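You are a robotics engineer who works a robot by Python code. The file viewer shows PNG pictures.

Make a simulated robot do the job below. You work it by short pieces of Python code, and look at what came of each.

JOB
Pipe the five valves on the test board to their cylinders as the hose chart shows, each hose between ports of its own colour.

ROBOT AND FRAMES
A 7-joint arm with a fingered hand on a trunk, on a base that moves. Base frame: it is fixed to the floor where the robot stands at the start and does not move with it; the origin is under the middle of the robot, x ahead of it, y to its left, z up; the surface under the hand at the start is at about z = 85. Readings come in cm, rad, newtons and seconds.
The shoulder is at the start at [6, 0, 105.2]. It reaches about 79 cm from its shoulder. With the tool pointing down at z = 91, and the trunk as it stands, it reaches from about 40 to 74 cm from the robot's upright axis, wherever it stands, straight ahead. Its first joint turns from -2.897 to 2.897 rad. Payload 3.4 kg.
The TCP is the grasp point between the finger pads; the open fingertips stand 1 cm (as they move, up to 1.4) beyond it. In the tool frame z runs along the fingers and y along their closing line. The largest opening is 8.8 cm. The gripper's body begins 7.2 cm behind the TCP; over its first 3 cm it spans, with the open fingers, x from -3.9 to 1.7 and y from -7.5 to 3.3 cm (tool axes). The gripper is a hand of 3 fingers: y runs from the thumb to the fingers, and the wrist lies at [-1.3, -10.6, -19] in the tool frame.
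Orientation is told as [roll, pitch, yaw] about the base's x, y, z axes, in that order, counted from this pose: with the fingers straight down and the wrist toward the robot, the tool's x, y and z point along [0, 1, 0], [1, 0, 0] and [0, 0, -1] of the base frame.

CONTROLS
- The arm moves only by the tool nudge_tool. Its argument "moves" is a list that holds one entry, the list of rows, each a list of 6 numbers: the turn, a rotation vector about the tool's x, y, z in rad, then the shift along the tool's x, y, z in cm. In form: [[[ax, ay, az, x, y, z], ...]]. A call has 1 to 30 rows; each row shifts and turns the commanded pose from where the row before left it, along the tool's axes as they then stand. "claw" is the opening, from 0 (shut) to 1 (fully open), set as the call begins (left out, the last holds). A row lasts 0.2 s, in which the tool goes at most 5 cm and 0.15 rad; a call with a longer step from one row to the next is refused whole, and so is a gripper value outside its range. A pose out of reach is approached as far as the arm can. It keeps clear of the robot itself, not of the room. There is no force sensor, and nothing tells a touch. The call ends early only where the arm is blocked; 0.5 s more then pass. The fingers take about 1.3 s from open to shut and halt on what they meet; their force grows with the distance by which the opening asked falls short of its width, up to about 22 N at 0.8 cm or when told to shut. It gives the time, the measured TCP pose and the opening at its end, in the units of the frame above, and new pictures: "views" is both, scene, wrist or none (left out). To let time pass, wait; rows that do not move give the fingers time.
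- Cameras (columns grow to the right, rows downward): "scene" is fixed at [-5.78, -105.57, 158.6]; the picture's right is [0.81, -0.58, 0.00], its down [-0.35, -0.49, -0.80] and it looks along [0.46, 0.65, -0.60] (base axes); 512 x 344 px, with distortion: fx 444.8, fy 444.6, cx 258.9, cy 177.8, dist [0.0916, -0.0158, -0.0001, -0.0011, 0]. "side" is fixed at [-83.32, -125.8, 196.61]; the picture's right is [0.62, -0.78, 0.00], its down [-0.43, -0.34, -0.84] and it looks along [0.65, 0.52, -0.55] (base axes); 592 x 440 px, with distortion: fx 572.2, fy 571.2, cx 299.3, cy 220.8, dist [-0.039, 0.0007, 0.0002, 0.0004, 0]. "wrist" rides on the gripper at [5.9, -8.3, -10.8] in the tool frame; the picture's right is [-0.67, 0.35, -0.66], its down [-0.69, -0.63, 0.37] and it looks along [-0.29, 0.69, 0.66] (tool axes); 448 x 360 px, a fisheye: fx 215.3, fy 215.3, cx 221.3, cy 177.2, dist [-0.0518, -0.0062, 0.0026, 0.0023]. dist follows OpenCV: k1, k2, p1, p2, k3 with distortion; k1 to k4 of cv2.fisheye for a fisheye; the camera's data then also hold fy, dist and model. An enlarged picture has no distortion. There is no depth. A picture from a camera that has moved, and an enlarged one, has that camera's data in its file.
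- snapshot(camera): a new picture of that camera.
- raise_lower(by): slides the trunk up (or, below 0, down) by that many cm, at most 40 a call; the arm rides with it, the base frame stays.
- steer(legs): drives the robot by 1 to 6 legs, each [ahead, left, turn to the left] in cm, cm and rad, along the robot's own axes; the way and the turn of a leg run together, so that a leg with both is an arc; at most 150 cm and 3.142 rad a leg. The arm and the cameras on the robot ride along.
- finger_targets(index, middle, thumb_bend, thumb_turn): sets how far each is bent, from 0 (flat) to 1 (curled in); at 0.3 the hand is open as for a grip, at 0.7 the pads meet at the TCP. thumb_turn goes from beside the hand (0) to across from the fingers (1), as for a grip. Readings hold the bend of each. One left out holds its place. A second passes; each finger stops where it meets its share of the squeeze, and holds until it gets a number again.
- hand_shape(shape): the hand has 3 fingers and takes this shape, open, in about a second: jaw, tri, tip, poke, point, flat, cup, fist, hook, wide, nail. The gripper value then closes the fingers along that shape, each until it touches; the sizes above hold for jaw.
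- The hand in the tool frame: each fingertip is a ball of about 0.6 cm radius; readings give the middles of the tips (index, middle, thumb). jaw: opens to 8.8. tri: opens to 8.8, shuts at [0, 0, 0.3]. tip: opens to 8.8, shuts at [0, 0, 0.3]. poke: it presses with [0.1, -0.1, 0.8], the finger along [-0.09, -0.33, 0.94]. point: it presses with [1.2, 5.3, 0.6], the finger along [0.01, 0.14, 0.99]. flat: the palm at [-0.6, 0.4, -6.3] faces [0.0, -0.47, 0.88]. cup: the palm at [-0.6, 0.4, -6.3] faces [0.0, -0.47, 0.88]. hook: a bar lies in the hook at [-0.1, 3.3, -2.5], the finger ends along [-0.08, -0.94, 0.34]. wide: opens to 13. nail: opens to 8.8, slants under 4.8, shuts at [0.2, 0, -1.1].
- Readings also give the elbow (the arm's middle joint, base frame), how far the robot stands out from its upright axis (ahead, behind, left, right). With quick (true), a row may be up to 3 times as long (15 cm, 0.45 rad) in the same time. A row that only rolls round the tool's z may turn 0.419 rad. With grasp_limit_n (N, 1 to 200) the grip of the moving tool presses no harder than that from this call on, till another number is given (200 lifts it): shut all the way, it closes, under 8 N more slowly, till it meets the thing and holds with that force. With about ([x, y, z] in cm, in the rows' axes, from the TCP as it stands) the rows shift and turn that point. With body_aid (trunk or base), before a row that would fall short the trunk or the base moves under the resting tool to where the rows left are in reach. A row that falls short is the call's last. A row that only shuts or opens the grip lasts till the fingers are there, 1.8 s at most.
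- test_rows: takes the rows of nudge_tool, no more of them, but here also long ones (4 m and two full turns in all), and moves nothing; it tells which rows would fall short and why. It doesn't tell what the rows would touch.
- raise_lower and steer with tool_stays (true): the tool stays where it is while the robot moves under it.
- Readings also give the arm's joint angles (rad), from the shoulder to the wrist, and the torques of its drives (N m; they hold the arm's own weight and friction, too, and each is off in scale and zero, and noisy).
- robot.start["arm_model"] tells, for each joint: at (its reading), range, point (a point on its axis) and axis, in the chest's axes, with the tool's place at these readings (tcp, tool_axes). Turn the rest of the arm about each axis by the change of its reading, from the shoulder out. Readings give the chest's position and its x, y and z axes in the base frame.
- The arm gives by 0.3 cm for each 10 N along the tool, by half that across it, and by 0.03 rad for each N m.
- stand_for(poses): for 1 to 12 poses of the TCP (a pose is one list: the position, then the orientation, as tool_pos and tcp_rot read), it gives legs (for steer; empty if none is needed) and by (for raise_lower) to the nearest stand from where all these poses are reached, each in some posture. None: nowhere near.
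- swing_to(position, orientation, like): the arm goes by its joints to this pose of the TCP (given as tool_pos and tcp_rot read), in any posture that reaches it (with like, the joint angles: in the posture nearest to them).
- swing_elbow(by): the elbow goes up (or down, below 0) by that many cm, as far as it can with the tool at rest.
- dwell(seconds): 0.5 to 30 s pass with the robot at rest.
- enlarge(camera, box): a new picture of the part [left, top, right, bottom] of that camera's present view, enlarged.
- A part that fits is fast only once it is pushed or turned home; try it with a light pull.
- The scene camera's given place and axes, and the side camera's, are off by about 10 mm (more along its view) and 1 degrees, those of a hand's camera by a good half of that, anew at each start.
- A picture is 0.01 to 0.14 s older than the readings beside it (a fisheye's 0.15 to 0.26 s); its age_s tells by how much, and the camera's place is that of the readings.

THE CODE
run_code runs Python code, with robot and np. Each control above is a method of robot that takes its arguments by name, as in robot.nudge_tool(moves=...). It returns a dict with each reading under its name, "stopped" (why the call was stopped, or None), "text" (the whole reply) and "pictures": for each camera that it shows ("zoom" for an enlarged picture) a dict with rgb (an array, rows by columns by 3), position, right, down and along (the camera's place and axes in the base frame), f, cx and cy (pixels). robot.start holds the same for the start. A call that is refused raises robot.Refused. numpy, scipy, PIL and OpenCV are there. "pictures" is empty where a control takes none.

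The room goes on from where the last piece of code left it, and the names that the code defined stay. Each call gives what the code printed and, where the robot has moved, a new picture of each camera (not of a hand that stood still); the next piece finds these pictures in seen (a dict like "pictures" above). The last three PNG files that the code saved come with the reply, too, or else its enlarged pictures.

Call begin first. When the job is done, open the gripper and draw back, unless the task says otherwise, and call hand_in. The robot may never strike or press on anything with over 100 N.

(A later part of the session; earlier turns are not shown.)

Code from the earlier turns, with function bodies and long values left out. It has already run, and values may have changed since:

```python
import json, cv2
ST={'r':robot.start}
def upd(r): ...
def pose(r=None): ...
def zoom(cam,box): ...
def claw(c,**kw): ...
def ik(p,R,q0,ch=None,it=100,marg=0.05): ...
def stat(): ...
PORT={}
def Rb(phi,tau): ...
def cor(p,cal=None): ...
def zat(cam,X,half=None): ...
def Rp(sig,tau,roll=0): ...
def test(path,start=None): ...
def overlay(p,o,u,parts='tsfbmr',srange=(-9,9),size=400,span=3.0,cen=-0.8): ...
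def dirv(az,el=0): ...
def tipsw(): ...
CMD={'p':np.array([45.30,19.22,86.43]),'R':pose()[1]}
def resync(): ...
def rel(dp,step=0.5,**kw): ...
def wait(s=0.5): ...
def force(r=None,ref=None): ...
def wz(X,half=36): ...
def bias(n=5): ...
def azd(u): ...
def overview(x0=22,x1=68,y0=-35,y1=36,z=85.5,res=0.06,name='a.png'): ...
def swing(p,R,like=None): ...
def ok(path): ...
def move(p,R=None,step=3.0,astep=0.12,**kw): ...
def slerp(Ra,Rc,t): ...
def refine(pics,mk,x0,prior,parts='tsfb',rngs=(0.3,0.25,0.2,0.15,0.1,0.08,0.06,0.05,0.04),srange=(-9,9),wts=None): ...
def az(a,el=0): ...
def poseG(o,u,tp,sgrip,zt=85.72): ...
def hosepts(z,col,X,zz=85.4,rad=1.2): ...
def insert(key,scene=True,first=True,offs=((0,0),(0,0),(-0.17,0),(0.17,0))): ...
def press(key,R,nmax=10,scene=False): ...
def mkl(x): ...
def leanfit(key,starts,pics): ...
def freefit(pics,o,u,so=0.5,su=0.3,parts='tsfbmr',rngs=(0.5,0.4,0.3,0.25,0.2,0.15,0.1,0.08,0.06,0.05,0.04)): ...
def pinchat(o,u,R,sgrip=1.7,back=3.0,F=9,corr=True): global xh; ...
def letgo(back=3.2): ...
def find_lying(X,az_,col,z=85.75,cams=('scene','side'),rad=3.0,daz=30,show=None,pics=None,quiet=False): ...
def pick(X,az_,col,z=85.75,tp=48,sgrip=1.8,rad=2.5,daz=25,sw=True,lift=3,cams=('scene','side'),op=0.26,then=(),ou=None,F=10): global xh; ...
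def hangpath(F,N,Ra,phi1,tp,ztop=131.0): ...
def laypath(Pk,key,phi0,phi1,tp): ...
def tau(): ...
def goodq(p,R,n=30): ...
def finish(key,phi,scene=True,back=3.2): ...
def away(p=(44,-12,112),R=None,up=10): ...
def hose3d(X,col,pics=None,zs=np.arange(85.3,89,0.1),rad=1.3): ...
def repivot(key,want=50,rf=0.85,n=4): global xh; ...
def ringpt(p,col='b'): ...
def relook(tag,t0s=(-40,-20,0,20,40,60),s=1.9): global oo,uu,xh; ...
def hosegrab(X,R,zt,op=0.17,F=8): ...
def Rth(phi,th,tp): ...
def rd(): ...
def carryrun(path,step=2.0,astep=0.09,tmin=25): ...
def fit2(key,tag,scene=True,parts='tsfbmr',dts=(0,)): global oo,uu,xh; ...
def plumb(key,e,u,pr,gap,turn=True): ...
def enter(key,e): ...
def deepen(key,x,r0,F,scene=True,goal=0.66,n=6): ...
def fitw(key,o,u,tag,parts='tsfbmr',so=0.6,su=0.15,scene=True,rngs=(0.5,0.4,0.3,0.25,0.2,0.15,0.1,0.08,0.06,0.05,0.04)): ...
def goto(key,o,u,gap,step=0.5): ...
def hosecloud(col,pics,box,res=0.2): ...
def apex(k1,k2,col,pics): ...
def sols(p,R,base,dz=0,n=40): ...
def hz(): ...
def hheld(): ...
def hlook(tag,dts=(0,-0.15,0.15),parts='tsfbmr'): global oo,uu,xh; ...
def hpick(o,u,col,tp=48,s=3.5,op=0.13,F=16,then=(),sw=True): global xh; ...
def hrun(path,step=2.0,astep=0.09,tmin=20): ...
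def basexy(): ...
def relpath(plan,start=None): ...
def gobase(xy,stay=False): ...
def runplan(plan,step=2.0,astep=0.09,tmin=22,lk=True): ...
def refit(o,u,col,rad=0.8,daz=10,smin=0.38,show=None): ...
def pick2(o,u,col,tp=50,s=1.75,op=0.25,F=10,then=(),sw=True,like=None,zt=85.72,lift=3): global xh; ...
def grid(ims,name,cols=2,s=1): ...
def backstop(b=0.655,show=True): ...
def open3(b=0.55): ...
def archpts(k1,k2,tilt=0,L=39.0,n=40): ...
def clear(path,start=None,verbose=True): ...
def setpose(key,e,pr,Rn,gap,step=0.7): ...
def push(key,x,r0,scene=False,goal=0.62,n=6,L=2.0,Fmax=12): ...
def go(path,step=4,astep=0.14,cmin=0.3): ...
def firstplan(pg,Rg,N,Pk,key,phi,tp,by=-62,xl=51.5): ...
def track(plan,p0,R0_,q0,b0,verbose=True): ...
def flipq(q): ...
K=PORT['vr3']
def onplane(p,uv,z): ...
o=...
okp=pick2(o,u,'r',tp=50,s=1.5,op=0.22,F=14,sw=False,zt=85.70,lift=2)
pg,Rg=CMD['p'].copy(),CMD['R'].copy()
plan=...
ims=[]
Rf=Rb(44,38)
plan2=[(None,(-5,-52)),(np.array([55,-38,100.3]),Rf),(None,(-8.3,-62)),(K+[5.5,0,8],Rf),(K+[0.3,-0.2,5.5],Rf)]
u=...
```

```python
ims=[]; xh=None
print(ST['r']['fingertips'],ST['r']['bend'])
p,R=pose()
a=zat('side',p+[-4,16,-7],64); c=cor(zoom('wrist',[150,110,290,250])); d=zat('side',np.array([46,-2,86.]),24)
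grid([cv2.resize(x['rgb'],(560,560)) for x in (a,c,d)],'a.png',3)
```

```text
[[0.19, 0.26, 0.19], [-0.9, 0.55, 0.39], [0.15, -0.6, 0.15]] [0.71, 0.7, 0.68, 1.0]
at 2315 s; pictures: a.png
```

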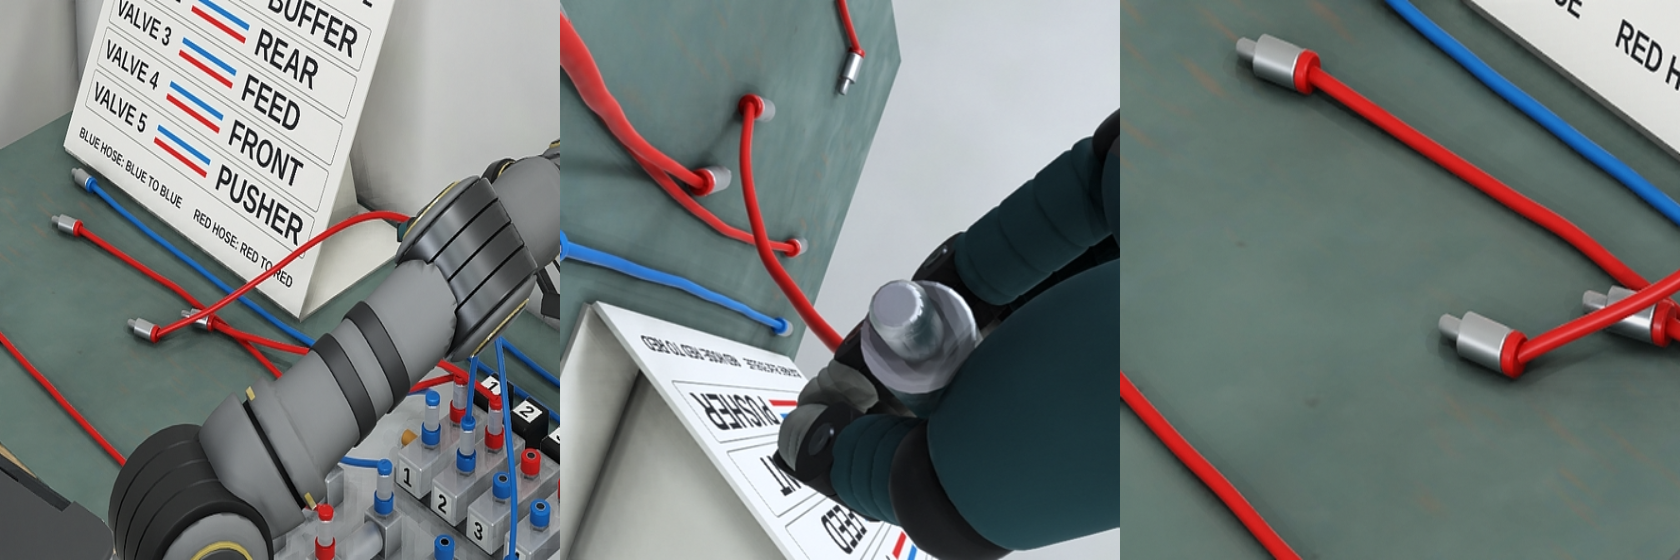

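```python
ims=[]
plan=[(np.array([48,-24,111]),Rb(35,50)),(None,(-4,-35)),(np.array([43,-17,122]),Rb(10,55)),(None,(-3,-20)),(np.array([41,-20,129.5]),Rb(-30,55))]
print(clear(plan)); track(plan,*pose(),ST['r']['joint angles'],basexy())
if ok(relpath(plan)): print(runplan(plan,step=3,astep=0.1,lk=False))
wait(1); stat()
```

```text
clear [(0, 3.1, 'cam', 'B2'), (2, 14.6, 'cam', 'B2'), (4, 31.1, 'cam', 'B2')]
3.1
0 e 0.000 [ 0.27  0.61  0.81  1.41  0.49  0.9  -2.32]
1 e 0.000 [ 0.71  0.51  0.83  1.55  0.59  1.17 -2.62]
2 e 0.000 [ 0.75 -0.05  0.91  1.68  0.82  1.05 -2.06]
3 e 0.000 [ 0.93 -0.06  0.65  1.7   0.9   1.38 -2.38]
4 e 0.000 [ 1.06 -0.45  0.6   1.73  0.91  1.22 -1.77]
base [-4.21, -35.18, -0.008] None
base [-3.18, -19.92, -0.011] None
True
t 2329.9 p [41.05, -19.83, 129.36] rot [-0.61, 0.0, 1.05] w 0.0 q [0.99, -0.428, 0.553, 1.738, 0.874, 1.197, -1.761] el [0.13, -12.09, 136.39] base [-3.18, -19.94, -0.011] tr [-58.7, 0.3]
at 2330 s; pictures: scene, wrist, side
```

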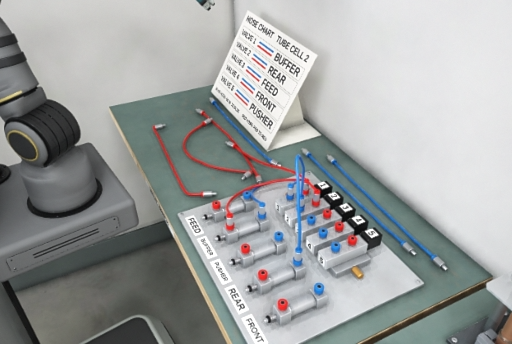

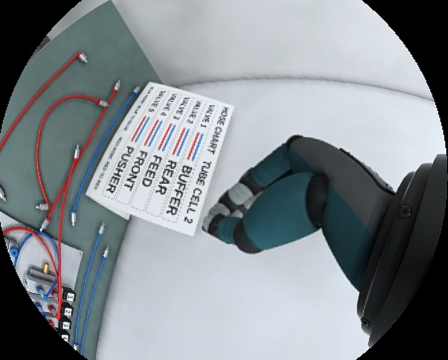

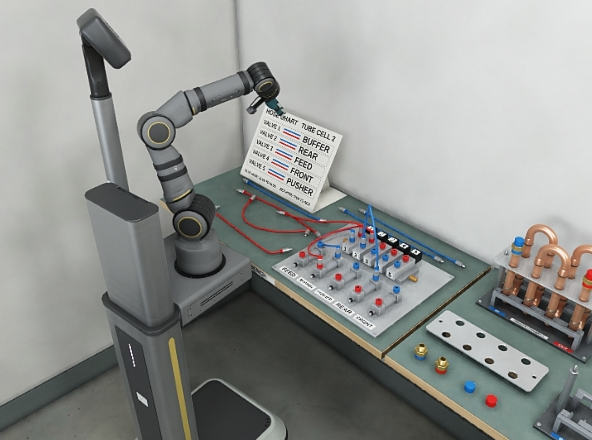

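```python
ims=[]
open3(); robot.hand_shape(shape='tip'); claw(0.25)
overview(26,64,-36,24,res=0.05,name='a.png')
a=zat('scene',np.array([46,-24,86.]),22); b=zat('scene',np.array([51,6,86.]),22); c=wz(np.array([46,-24,86.]),24); d=wz(np.array([51,6,86.]),24)
grid([cv2.resize(x['rgb'],(420,420)) for x in (a,c,b,d)],'b.png',4)
```

```text
at 2335 s; pictures: scene, wrist, side, a.png, b.png
```

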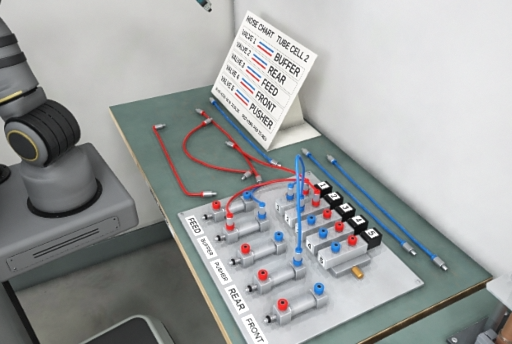

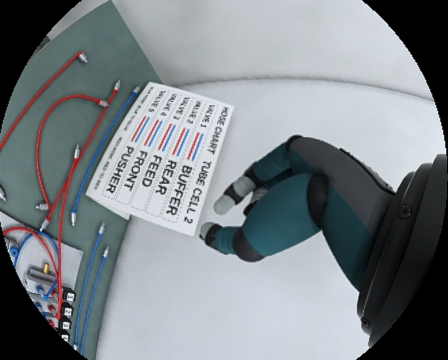

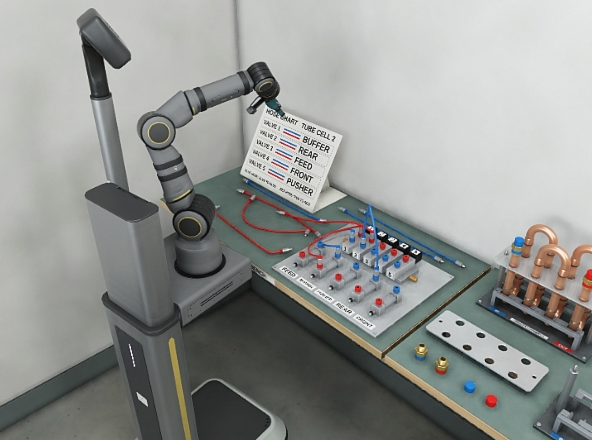

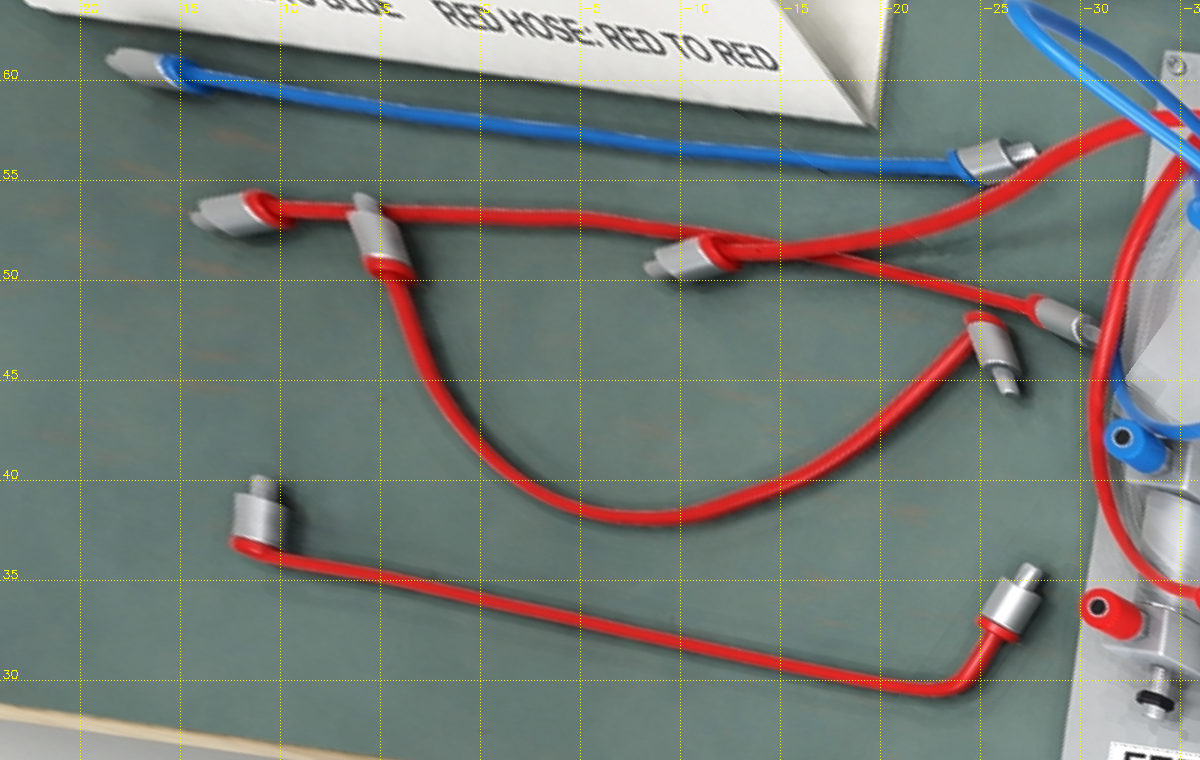

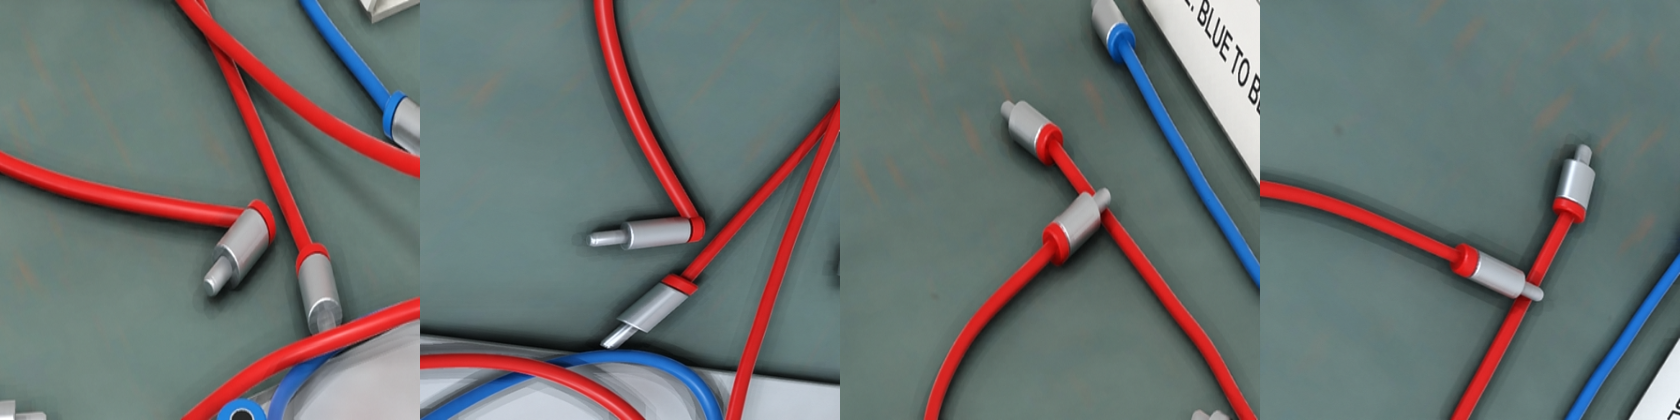

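```python
ims=[]
X=np.array([46.3,-25.6,85.75])
o,u=find_lying(X,-163,'r',rad=1.2,daz=20,pics=[zat('scene',X),zat('side',X),wz(X)],show=ims)
for tp in (47,60,75,88):
    pg,Rg=poseG(o,u,tp,1.0); out=[]
    for b in [(-3,-40),(-3,-30),(-3,-20),(-3,-10)]:
        q,e=ik(pg-np.r_[np.array(b)-basexy(),0],Rg,[0.3,1.0,0.3,1.0,0.2,1.7,-2.7],marg=0.02); out.append((round(float(e),3),q[3:].round(2).tolist()))
    print(tp,out)
grid(ims,'a.png',3)
```

```text
plug [ 45.18 -26.38  85.75] az -160.0 scores 3.0 0.33
47 [(0.199, [0.3, 0.35, 1.9, -1.42]), (0.198, [0.16, 0.27, 1.99, -1.56]), (0.29, [0.07, 0.19, 1.99, -1.74]), (0.355, [0.05, 0.11, 1.99, -1.94])]
60 [(0.313, [0.16, 0.34, 1.99, -1.27]), (0.38, [0.08, 0.26, 1.99, -1.43]), (0.452, [0.05, 0.16, 1.99, -1.62]), (0.504, [0.05, 0.07, 1.99, -1.84])]
75 [(0.496, [0.09, 0.35, 1.99, -1.1]), (0.569, [0.05, 0.26, 1.99, -1.27]), (0.635, [0.05, 0.15, 1.99, -1.49]), (0.681, [0.05, 0.04, 1.99, -1.73])]
88 [(0.642, [0.06, 0.37, 1.99, -0.95]), (0.721, [0.05, 0.26, 1.99, -1.14]), (0.793, [0.05, 0.15, 1.99, -1.38]), (0.839, [0.05, 0.02, 1.99, -1.65])]
at 2335 s; pictures: a.png
```

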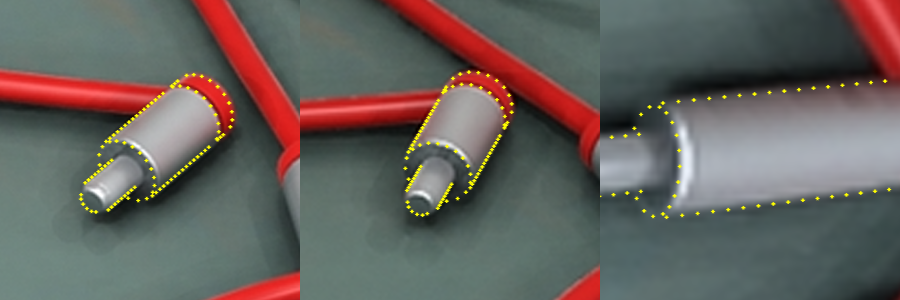

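```python
for tp in (0,15,30,38,180,165):
    pg,Rg=poseG(o,u,tp,1.0); out=[]
    for b in [(-3,-42),(-3,-30),(-3,-20),(-3,-10)]:
        q,e=ik(pg-np.r_[np.array(b)-basexy(),0],Rg,[0.3,1.0,0.3,1.0,0.2,1.7,-2 if tp<90 else 1.0],marg=0.02); out.append((round(float(e),3),q[3:].round(2).tolist()))
    print(tp,out)
stat()
```

```text
0 [(0.0, [1.36, 0.33, 1.01, -2.01]), (0.0, [1.37, 0.29, 1.14, -2.19]), (0.0, [1.22, 0.24, 1.3, -2.32]), (0.0, [0.87, 0.19, 1.54, -2.43])]
15 [(0.0, [0.97, 0.27, 1.36, -1.77]), (0.0, [1.02, 0.22, 1.45, -1.96]), (0.0, [0.85, 0.17, 1.61, -2.1]), (0.022, [0.09, 0.14, 1.99, -2.2])]
30 [(0.037, [0.2, 0.29, 1.87, -1.53]), (0.006, [0.24, 0.21, 1.96, -1.72]), (0.075, [0.05, 0.15, 1.99, -1.88]), (0.17, [0.05, 0.09, 1.99, -2.07])]
38 [(0.108, [0.12, 0.3, 1.98, -1.44]), (0.112, [0.05, 0.21, 1.99, -1.63]), (0.183, [0.05, 0.14, 1.99, -1.81]), (0.256, [0.05, 0.06, 1.99, -2.0])]
180 [(0.0, [1.51, -0.62, 1.02, 2.22]), (0.0, [1.8, -0.73, 0.76, 2.16]), (0.0, [1.9, -0.8, 0.56, 2.05]), (0.0, [1.88, -0.78, 0.38, 1.85])]
165 [(0.0, [1.18, -0.54, 1.34, 1.94]), (0.0, [1.53, -0.63, 1.08, 1.88]), (0.0, [1.66, -0.7, 0.9, 1.78]), (0.0, [1.66, -0.73, 0.75, 1.63])]
t 2335.1 p [41.05, -19.83, 129.36] rot [-0.61, 0.0, 1.05] w 2.29 q [0.99, -0.428, 0.553, 1.738, 0.874, 1.197, -1.761] el [0.13, -12.09, 136.39] base [-3.18, -19.94, -0.011] tr [-58.7, 0.3]
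at 2335 s; pictures: none, as the robot has not moved
```

```python
ims=[]
gobase((-3,-24))
o0,u0=o.copy(),u.copy()
pg,Rg=poseG(o0,u0,174,0.9)
qa,e=ik(pg+[0,0,12],Rg,[0.3,1.0,0.3,1.8,-0.7,0.7,2.0]); print(qa,e)
pd,Rd=poseG(np.array([41,-26,85.75]),az(-85),174,0.9)
track([(pg,Rg),(pd,Rd)],pg+[0,0,12],Rg,qa,basexy())
swing(np.array([42,-16,116.]),Rg,like=qa)
move(pg+[0,0,9],Rg); wait()
X=o0-1.2*u0
o,u=find_lying(X,-160,'r',rad=1.0,daz=12,pics=[wz(X)],show=ims); 
ims.append(cv2.resize(wz(X,50)['rgb'],(400,400)))
stat(); grid(ims,'a.png',3)
```

```text
base [-2.97, -24.64, -0.007] None
[ 0.06  0.46  0.31  1.79 -0.9   1.13  1.9 ] 5.841571910463753e-07
0 e 0.000 [-0.01  0.75  0.23  1.78 -1.08  0.96  2.17]
1 e 0.000 [ 0.39  0.47  0.35  2.37 -2.84  0.35  2.56]
plug [ 45.95 -27.56  85.75] az -161.3 scores 4.7 0.17
t 2342.3 p [45.92, -26.21, 94.94] rot [-0.109, -0.003, -1.222] w 2.43 q [-0.185, 0.506, 0.03, 1.808, -0.824, 1.007, 1.909] el [18.22, -21.44, 132.47] base [-2.97, -24.64, -0.007] tr [-58.7, 0.3]
at 2342 s; pictures: scene, wrist, side, a.png
```

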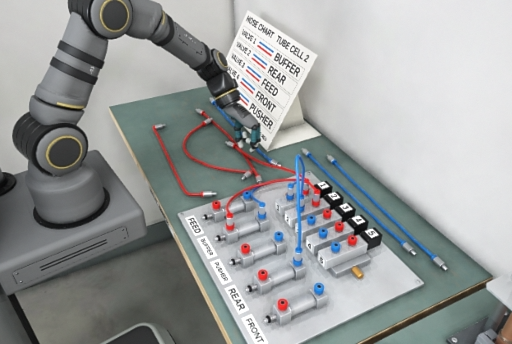

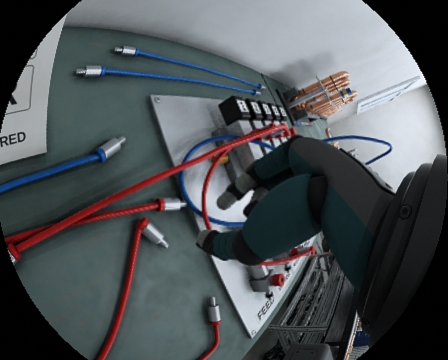

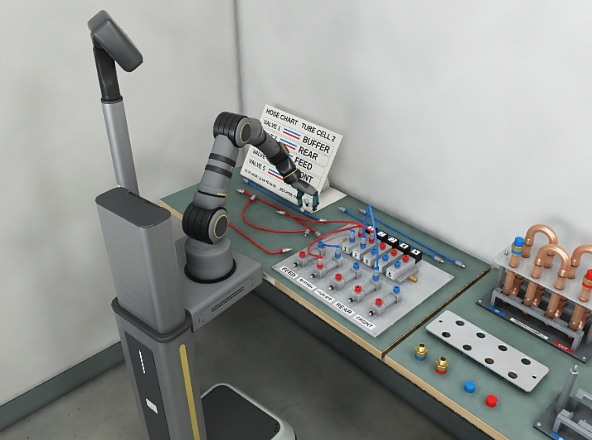

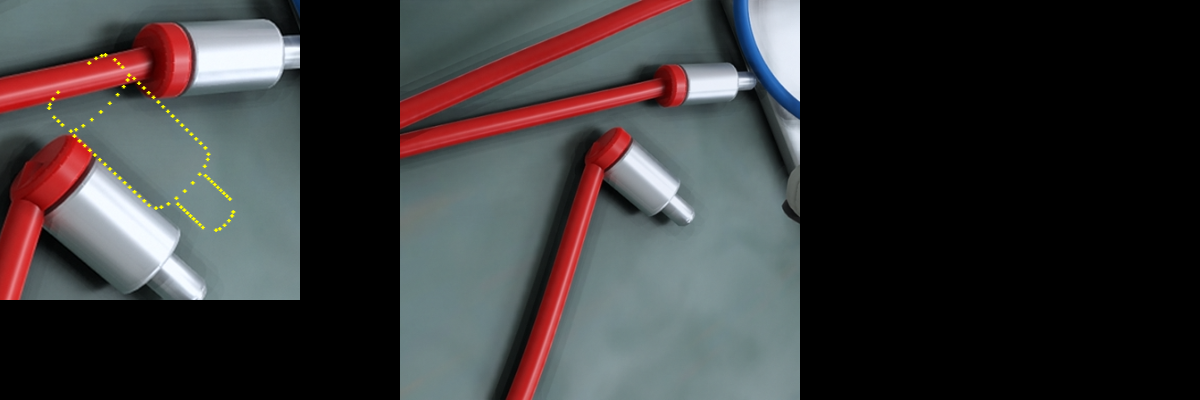

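```python
ims=[]
def fitl(o,u,pics=None,so=0.5,sa=0.2,show=True):
    "local fit of a lying plug"
    pics=pics or [wz(o-1.0*u)]; z=o[2]; mk=lambda x:(np.r_[x[:2],z],dirv(x[2])); s0=np.r_[o[:2],np.radians(azd(u))]
    x,s=refine(pics,mk,s0,lambda x:np.r_[(x[:2]-s0[:2])/so,(x[2]-s0[2])/sa],'tsfbmr'); o,u=mk(x)
    if show: ims.extend([overlay(p,o,u,size=300) for p in pics])
    print('  fitl',o[:2],'az %.1f sc %.2f'%(azd(u),s)); return o,u,s
o,u,s=fitl(o0,u0)
pg,Rg=poseG(o,u,174,0.9); pd,Rd=poseG(np.array([41,-26,85.75]),az(-100),174,0.9)
print(test([(pg,Rg),(pg+[0,0,1],Rg),(pd+[0,0,1],Rd),(pd,Rd)])); track([(pg,Rg),(pd,Rd)],*pose(),ST['r']['joint angles'],basexy())
grid(ims,'a.png',3)
```

```text
fitl [ 45.07 -26.26] az -159.7 sc 0.51
every row is in reach
fingertips at the last pose, as now bent (base frame): [[43.0, -25.3, 85.8], [41.0, -25.3, 90.2], [39.5, -24.7, 85.9]]
0 e 0.000 [-0.22  0.73 -0.01  1.79 -0.92  0.86  2.1 ]
1 e 0.000 [-0.12  0.45 -0.05  2.36 -2.5   0.35  2.67]
at 2342 s; pictures: scene, wrist, side, a.png
```

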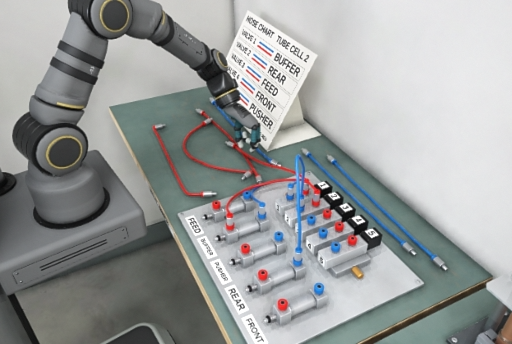

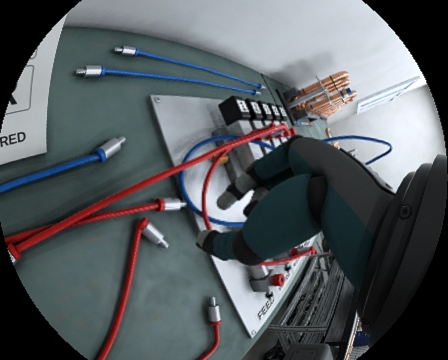

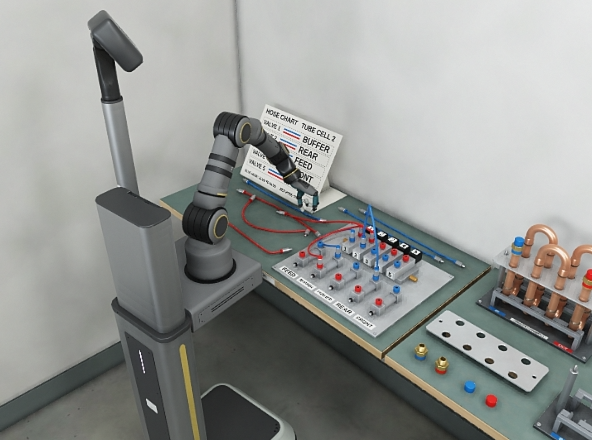

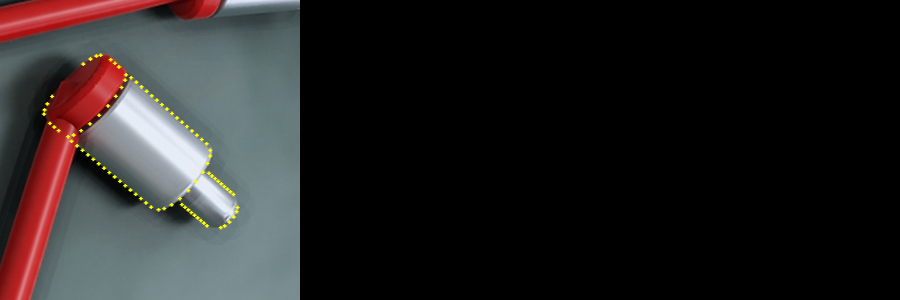

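```python
ims=[]
def descend(pg,Rg,zmin=-0.3):
    move(pg+[0,0,3],Rg,step=2); move(pg+[0,0,1.4],Rg,step=1.2); pg=pg-bias(3); rs=[move(pg+[0,0,zz],Rg) for zz in (0.9,0.6,0.4)]
    r0={'joint torques':np.mean([r['joint torques'] for r in rs],0)}; zz=0.3; log=[]
    while zz>zmin:
        zz-=0.08; r=move(pg+[0,0,zz],Rg); Fz=force(r,r0)[2]; log.append((round(zz,2),round(float(Fz),1)))
        if Fz>2.5 and zz<0.1 or Fz>6: break
    print('  touch',log[-2:],'tips',tipsw()[[0,2],2])
pg,Rg=poseG(o,u,174,0.75); claw(0.22); descend(pg,Rg,-0.05)
ims.append(hz()['rgb']); claw(0.0,grasp_limit_n=8); wait(); ims.append(hz()['rgb']); print(ST['r']['width'])
rel([0,0,0.8],step=0.4); 
pd,Rd=poseG(np.array([41,-26,85.75]),az(-100),174,0.75)
move(pd+[0,0,0.8],Rd,step=1,astep=0.08); move(pd+[0,0,0.1],Rd,step=0.3); ims.append(hz()['rgb'])
claw(0.27); rel([0,0,8],step=2); wait()
o,u,s=fitl(np.array([41,-26,85.75]),az(-100))
stat(); grid([cv2.resize(i,(400,400)) for i in ims],'a.png',4)
```

```text
touch [(-0.02, 0.1), (-0.1, 2.6)] tips [85.76 85.81]
0.8
  fitl [ 41.06 -25.96] az -99.4 sc 0.36
t 2359.6 p [41.2, -25.25, 94.09] rot [-0.105, -0.003, -0.176] w 2.31 q [-0.332, 0.155, -0.279, 2.384, -1.635, 0.18, 1.777] el [10.47, -22.93, 136.77] base [-2.97, -24.64, -0.007] tr [-58.7, 0.3]
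at 2360 s; pictures: scene, wrist, side, a.png
```

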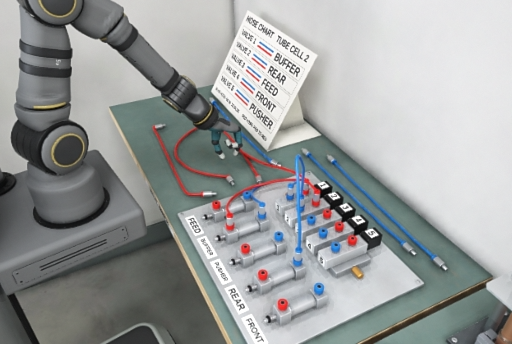

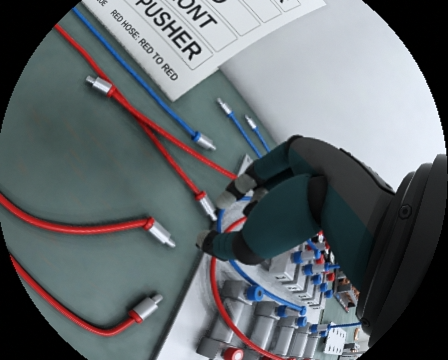

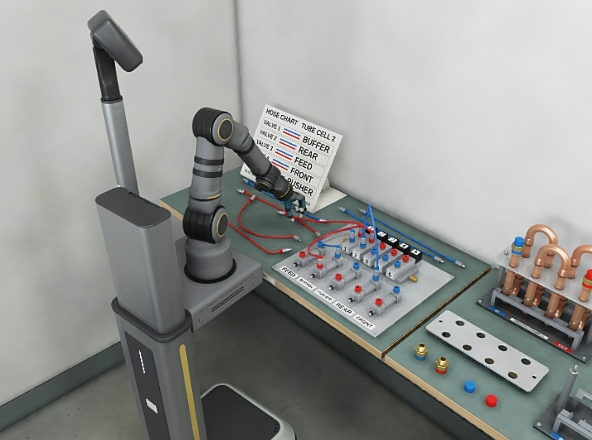

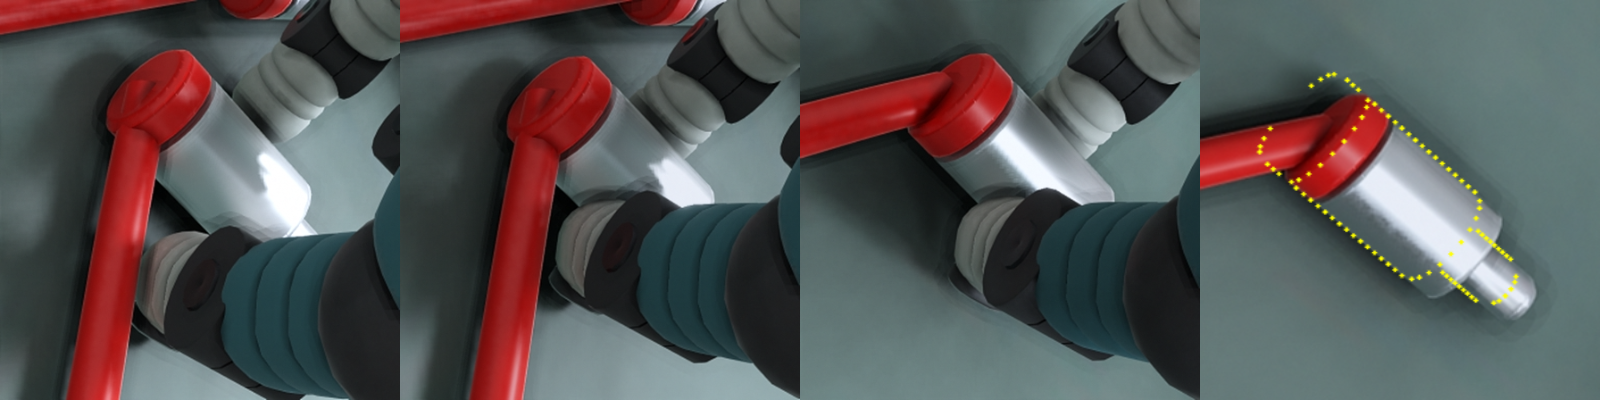

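```python
ims=[]
o,u=find_lying(np.array([41.2,-25.3,85.75]),-100,'r',rad=0.8,daz=8,pics=[wz(np.array([41.2,-25.3,85.75]))])
pg,Rg=poseG(o,u,47,1.55)
for b in [(-3,-25),(-3,-18),(-3,-10),(-3,-2)]:
    q,e=ik(pg-np.r_[np.array(b)-basexy(),0],Rg,[0.1,1.0,0.5,1.3,-1.0,1.6,-2.5],marg=0.02); print(b,round(e,3),q.round(2))
move([42,-16,114],step=4)
gobase((-3,-14))
pa=np.array([41,-20,106.]); qa,e=ik(pa,Rg,[0.1,0.6,0.3,1.5,-0.7,1.8,-2.5]); print(qa,e)
```

```text
plug [ 41.   -26.34  85.75] az -99.4 scores 4.0 0.54
(-3, -25) 0.0 [-0.03  1.38  0.47  0.91 -0.7   1.95 -2.2 ]
(-3, -18) 0.0 [ 0.11  1.32  0.42  1.03 -0.76  1.87 -2.29]
(-3, -10) 0.0 [ 0.24  1.29  0.36  1.05 -0.83  1.8  -2.42]
(-3, -2) 0.0 [ 0.34  1.32  0.3   0.96 -0.91  1.76 -2.58]
base [-3.06, -13.33, -0.013] None
[-0.37  0.85 -0.41  1.16 -0.26  1.96 -2.75] 0.0617214291508705
at 2363 s; pictures: scene, wrist, side, 4400_zoom.png
```

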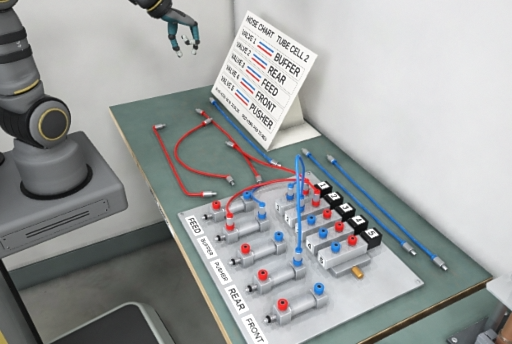

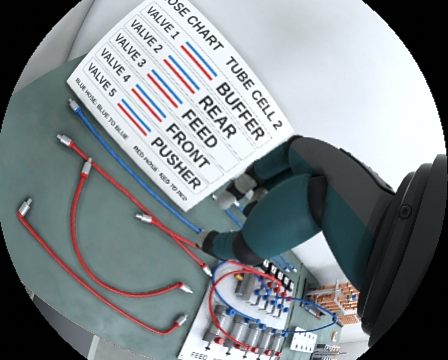

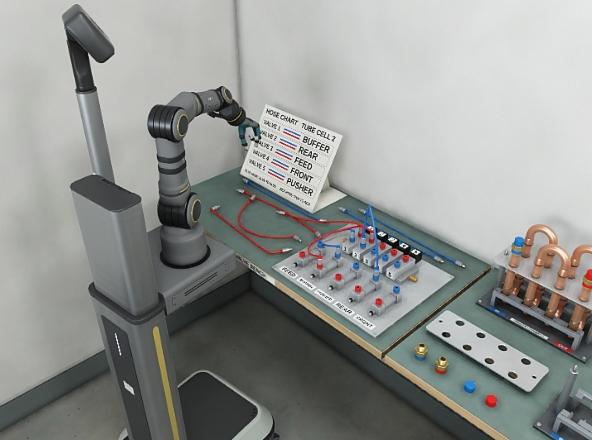

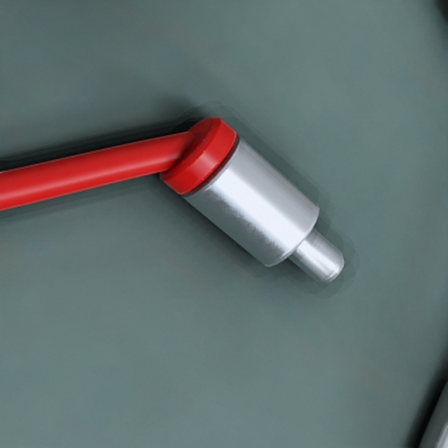

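```python
ims=[]
pa=np.array([41,-20,110.]); Ra=Rp(-90,22); qa,e=ik(pa,Ra,[0.2,0.5,0.4,1.6,-0.7,1.6,-2.5]); print(qa,e)
track([(pg+[0,0,9],Rg),(pg,Rg)],pa,Ra,qa,basexy())
swing(pa,Ra,like=qa); stat()
if ok([(pg+[0,0,9],Rg),(pg,Rg)]):
    okp=pick2(o,u,'r',tp=47,s=1.5,op=0.24,F=12,sw=False,zt=85.70,lift=3); print(okp)
stat(); grid(ims,'a.png',4)
```

```text
[ 0.03  0.6   0.12  1.21 -0.35  1.96 -2.95] 0.07928133341473609
0 e 0.000 [-0.05  1.01 -0.02  1.19 -0.48  1.82 -2.56]
1 e 0.000 [-0.05  1.25 -0.01  1.06 -0.47  1.72 -2.5 ]
t 2368.0 p [41.02, -20.0, 110.07] rot [0.39, -0.001, -3.141] w 2.31 q [-0.017, 0.604, 0.042, 1.203, -0.328, 2.011, -2.995] el [20.59, -13.08, 131.14] base [-3.06, -13.34, -0.013] tr [-58.8, 0.2]
  refit [ 41.06 -26.33] az -99.2 sc 0.45
  refit [ 41.26 -26.48] az -93.2 sc 0.26
  touch [(0.06, 0.2), (-0.02, 3.5)] tips [85.61 85.79]
lift h,s [-0.34  1.99] tau,psi [45. -1.] sc 0.52 w 0.36 axis [-0.15 -0.99  0.04]
True
t 2380.8 p [41.37, -24.57, 88.79] rot [0.823, 0.002, 2.981] w 0.36 q [-0.091, 1.173, -0.082, 1.11, -0.422, 1.735, -2.546] el [28.17, -11.91, 118.62] base [-3.06, -13.34, -0.013] tr [-58.8, 0.2]
at 2381 s; pictures: scene, wrist, side, a.png
```

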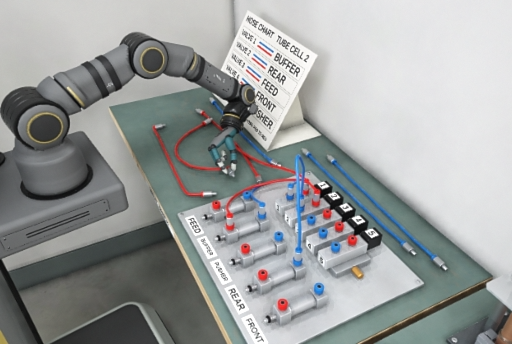

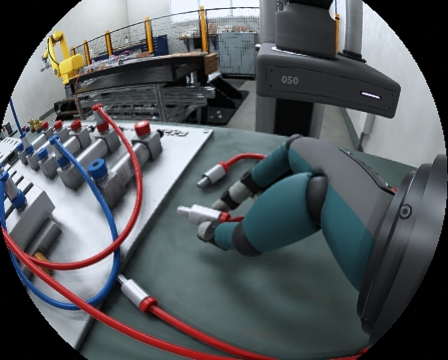

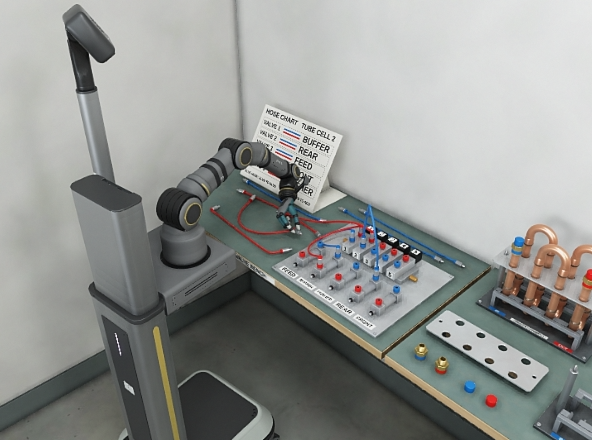

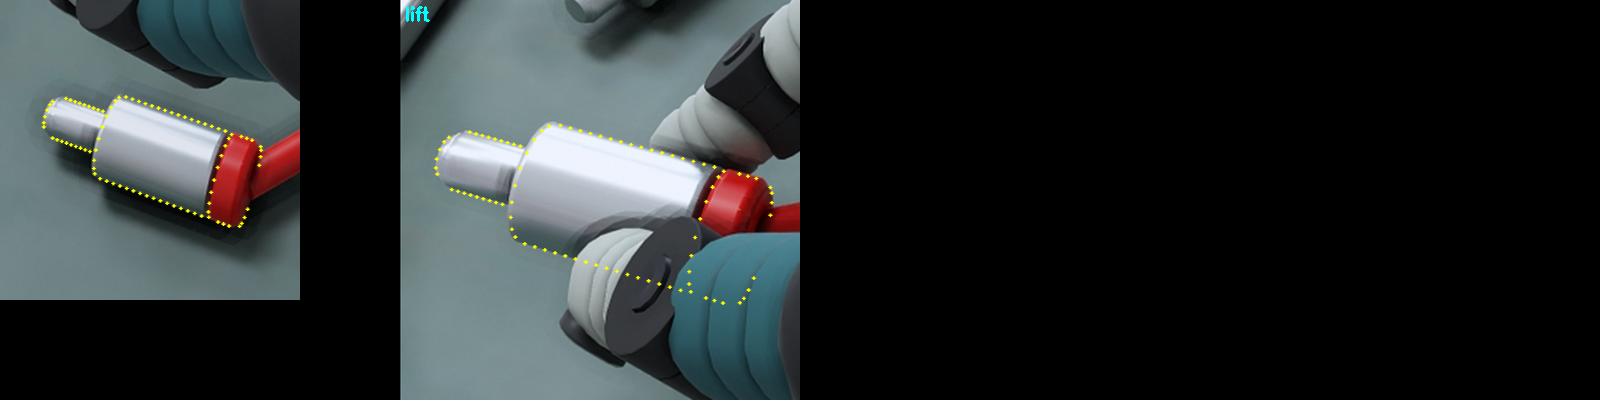

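```python
ims=[]
print(ST['r']['fingertips'])
pg,Rg=CMD['p'].copy(),CMD['R'].copy(); Rf=Rb(44,40); K=PORT['vr3']
plan=[(np.array([42,-22,93]),slerp(Rg,Rf,0.3)),(None,(-3,-34)),(np.array([45,-20,97]),slerp(Rg,Rf,0.65)),(None,(-4,-42)),(np.array([50,-21,100]),Rf),
      (None,(-5,-52)),(np.array([55,-38,101]),Rf),(None,(-8.3,-62)),(K+[5.5,0,8],Rf),(K+[0.3,-0.2,5.5],Rf)]
w,m,q=track(plan,pg,Rg,ST['r']['joint angles'],basexy(),verbose=False); print(w,m); clear(plan)
if ok(relpath(plan)):
    good=runplan(plan); print(good)
    if good: wait(); e,u,pr=fit2('vr3','over',scene=False)
stat(); grid(ims[-8:],'a.png',4)
```

```text
[[0.07, 0.94, 0.45], [-0.71, -0.2, -4.9], [0.19, -1.16, 0.3]]
0.007016316004190529 0.020000000000000018
clear [(0, 21.3, 'cam', 'B2'), (2, 16.5, 'cam', 'B2'), (4, 10.0, 'wrist', 'B2'), (6, 3.6, 'cam', 'B2'), (8, 2.4, 'knk', 'B2'), (9, 2.4, 'idx', 'B2')]
w0 h,s [-0.25  1.95] tau,psi [50. -3.] sc 0.40 w 0.32 axis [-0.17 -0.84 -0.51]
base [-3.23, -33.41, -0.01] None
w1 h,s [-0.21  1.96] tau,psi [51.  1.] sc 0.31 w 0.62 axis [-0.23 -0.81 -0.54]
w2 h,s [-0.25  1.95] tau,psi [48. -1.] sc 0.47 w 0.55 axis [-0.13 -0.44 -0.89]
base [-3.31, -42.13, -0.01] None
w3 h,s [-0.26  1.95] tau,psi [49. -0.] sc 0.43 w 0.55 axis [-0.13 -0.42 -0.9 ]
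w4 h,s [-0.12  1.89] tau,psi [48.  0.] sc 0.49 w 0.55 axis [ 0.1   0.09 -0.99]
base [-5.23, -52.45, -0.007] None
w5 h,s [-0.15  1.89] tau,psi [47. -0.] sc 0.47 w 0.55 axis [ 0.09  0.08 -0.99]
w6 h,s [-0.16  1.89] tau,psi [46. -0.] sc 0.57 w 0.55 axis [ 0.08  0.07 -0.99]
base [-8.72, -62.06, -0.007] None
w7 h,s [-0.2  1.9] tau,psi [45. -1.] sc 0.55 w 0.55 axis [ 0.07  0.05 -1.  ]
w8 h,s [-0.15  1.9 ] tau,psi [45.  0.] sc 0.50 w 0.55 axis [ 0.06  0.06 -1.  ]
w9 h,s [-0.12  1.9 ] tau,psi [46. -0.] sc 0.49 w 0.46 axis [ 0.08  0.07 -0.99]
True
  over h,s [-0.13  1.91] tau 46 sc 0.47 0.00 wrist tip [ 0.97 -0.18  2.54] both [ 0.97 -0.18  2.54] axis [ 0.07  0.08 -0.99] n 4
t 2405.8 p [49.26, -54.6, 97.41] rot [-0.876, -0.001, 2.338] w 0.4 q [0.634, 1.033, 0.737, 1.276, 0.44, 1.182, -3.016] el [17.64, -74.17, 122.35] base [-8.72, -62.04, -0.007] tr [-58.7, 0.3]
at 2406 s; pictures: scene, wrist, side, a.png
```

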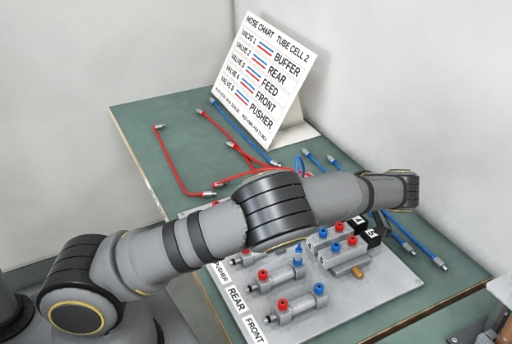

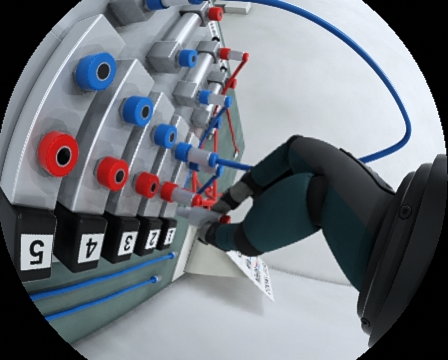

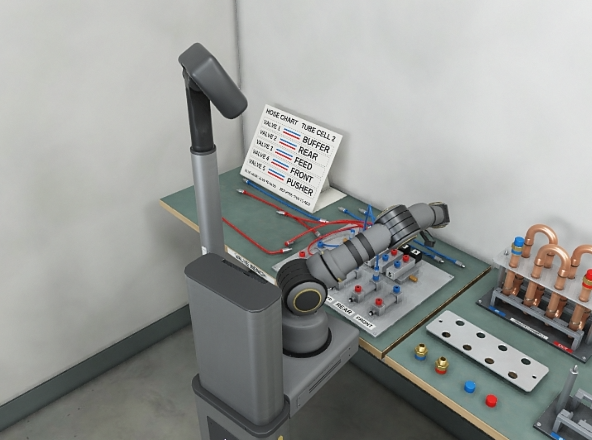

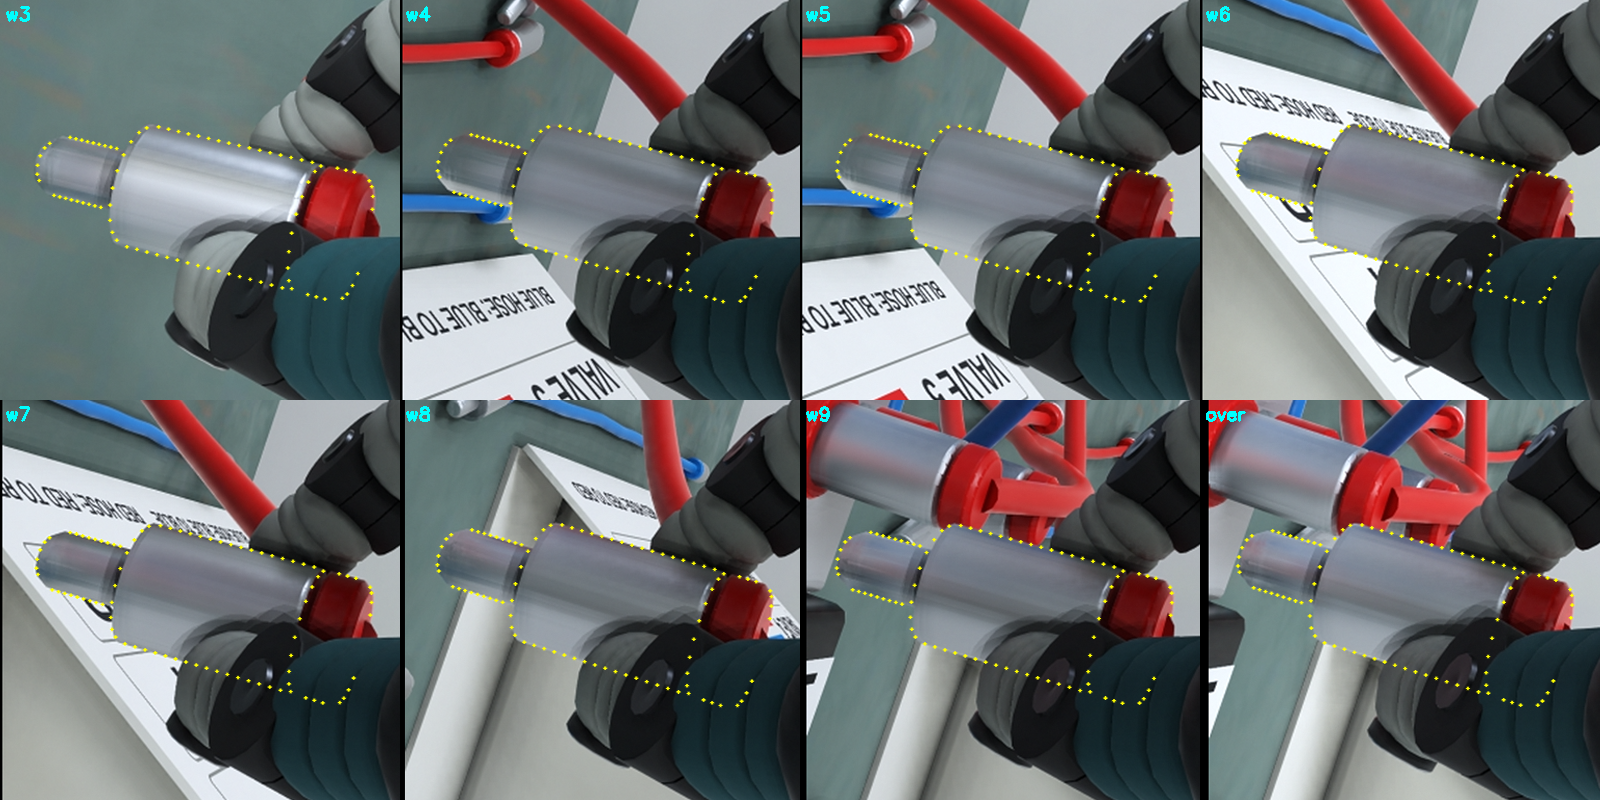

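```python
ims=[]
r=upd(robot.swing_elbow(by=-4)); stat(); resync()
e,u,pr=fit2('vr3','a',scene=False)
setpose('vr3',e,pr,Rb(42,45),0.8); e,u,pr=fit2('vr3','b',scene=False)
stat(); grid(ims,'a.png',4)
```

```text
t 2406.7 p [49.28, -54.64, 97.42] rot [-0.876, 0.001, 2.338] w 0.39 q [0.791, 1.216, 1.08, 1.274, 0.054, 1.131, -2.81] el [17.29, -77.65, 119.09] base [-8.72, -62.04, -0.007] tr [-58.7, 0.3]
  a h,s [-0.13  1.9 ] tau 46 sc 0.47 0.00 wrist tip [ 0.93 -0.12  2.55] both [ 0.93 -0.12  2.55] axis [ 0.06  0.1  -0.99] n 4
  b h,s [-0.21  1.92] tau 46 sc 0.52 0.00 wrist tip [-0.    0.07  0.81] both [-0.    0.07  0.81] axis [ 0.    0.02 -1.  ] n 4
t 2408.3 p [48.42, -54.24, 95.76] rot [-0.781, 0.001, 2.301] w 0.6 q [0.77, 1.182, 1.037, 1.323, 0.044, 1.082, -2.731] el [17.34, -77.47, 119.9] base [-8.72, -62.04, -0.007] tr [-58.7, 0.3]
at 2408 s; pictures: scene, wrist, side, a.png
```

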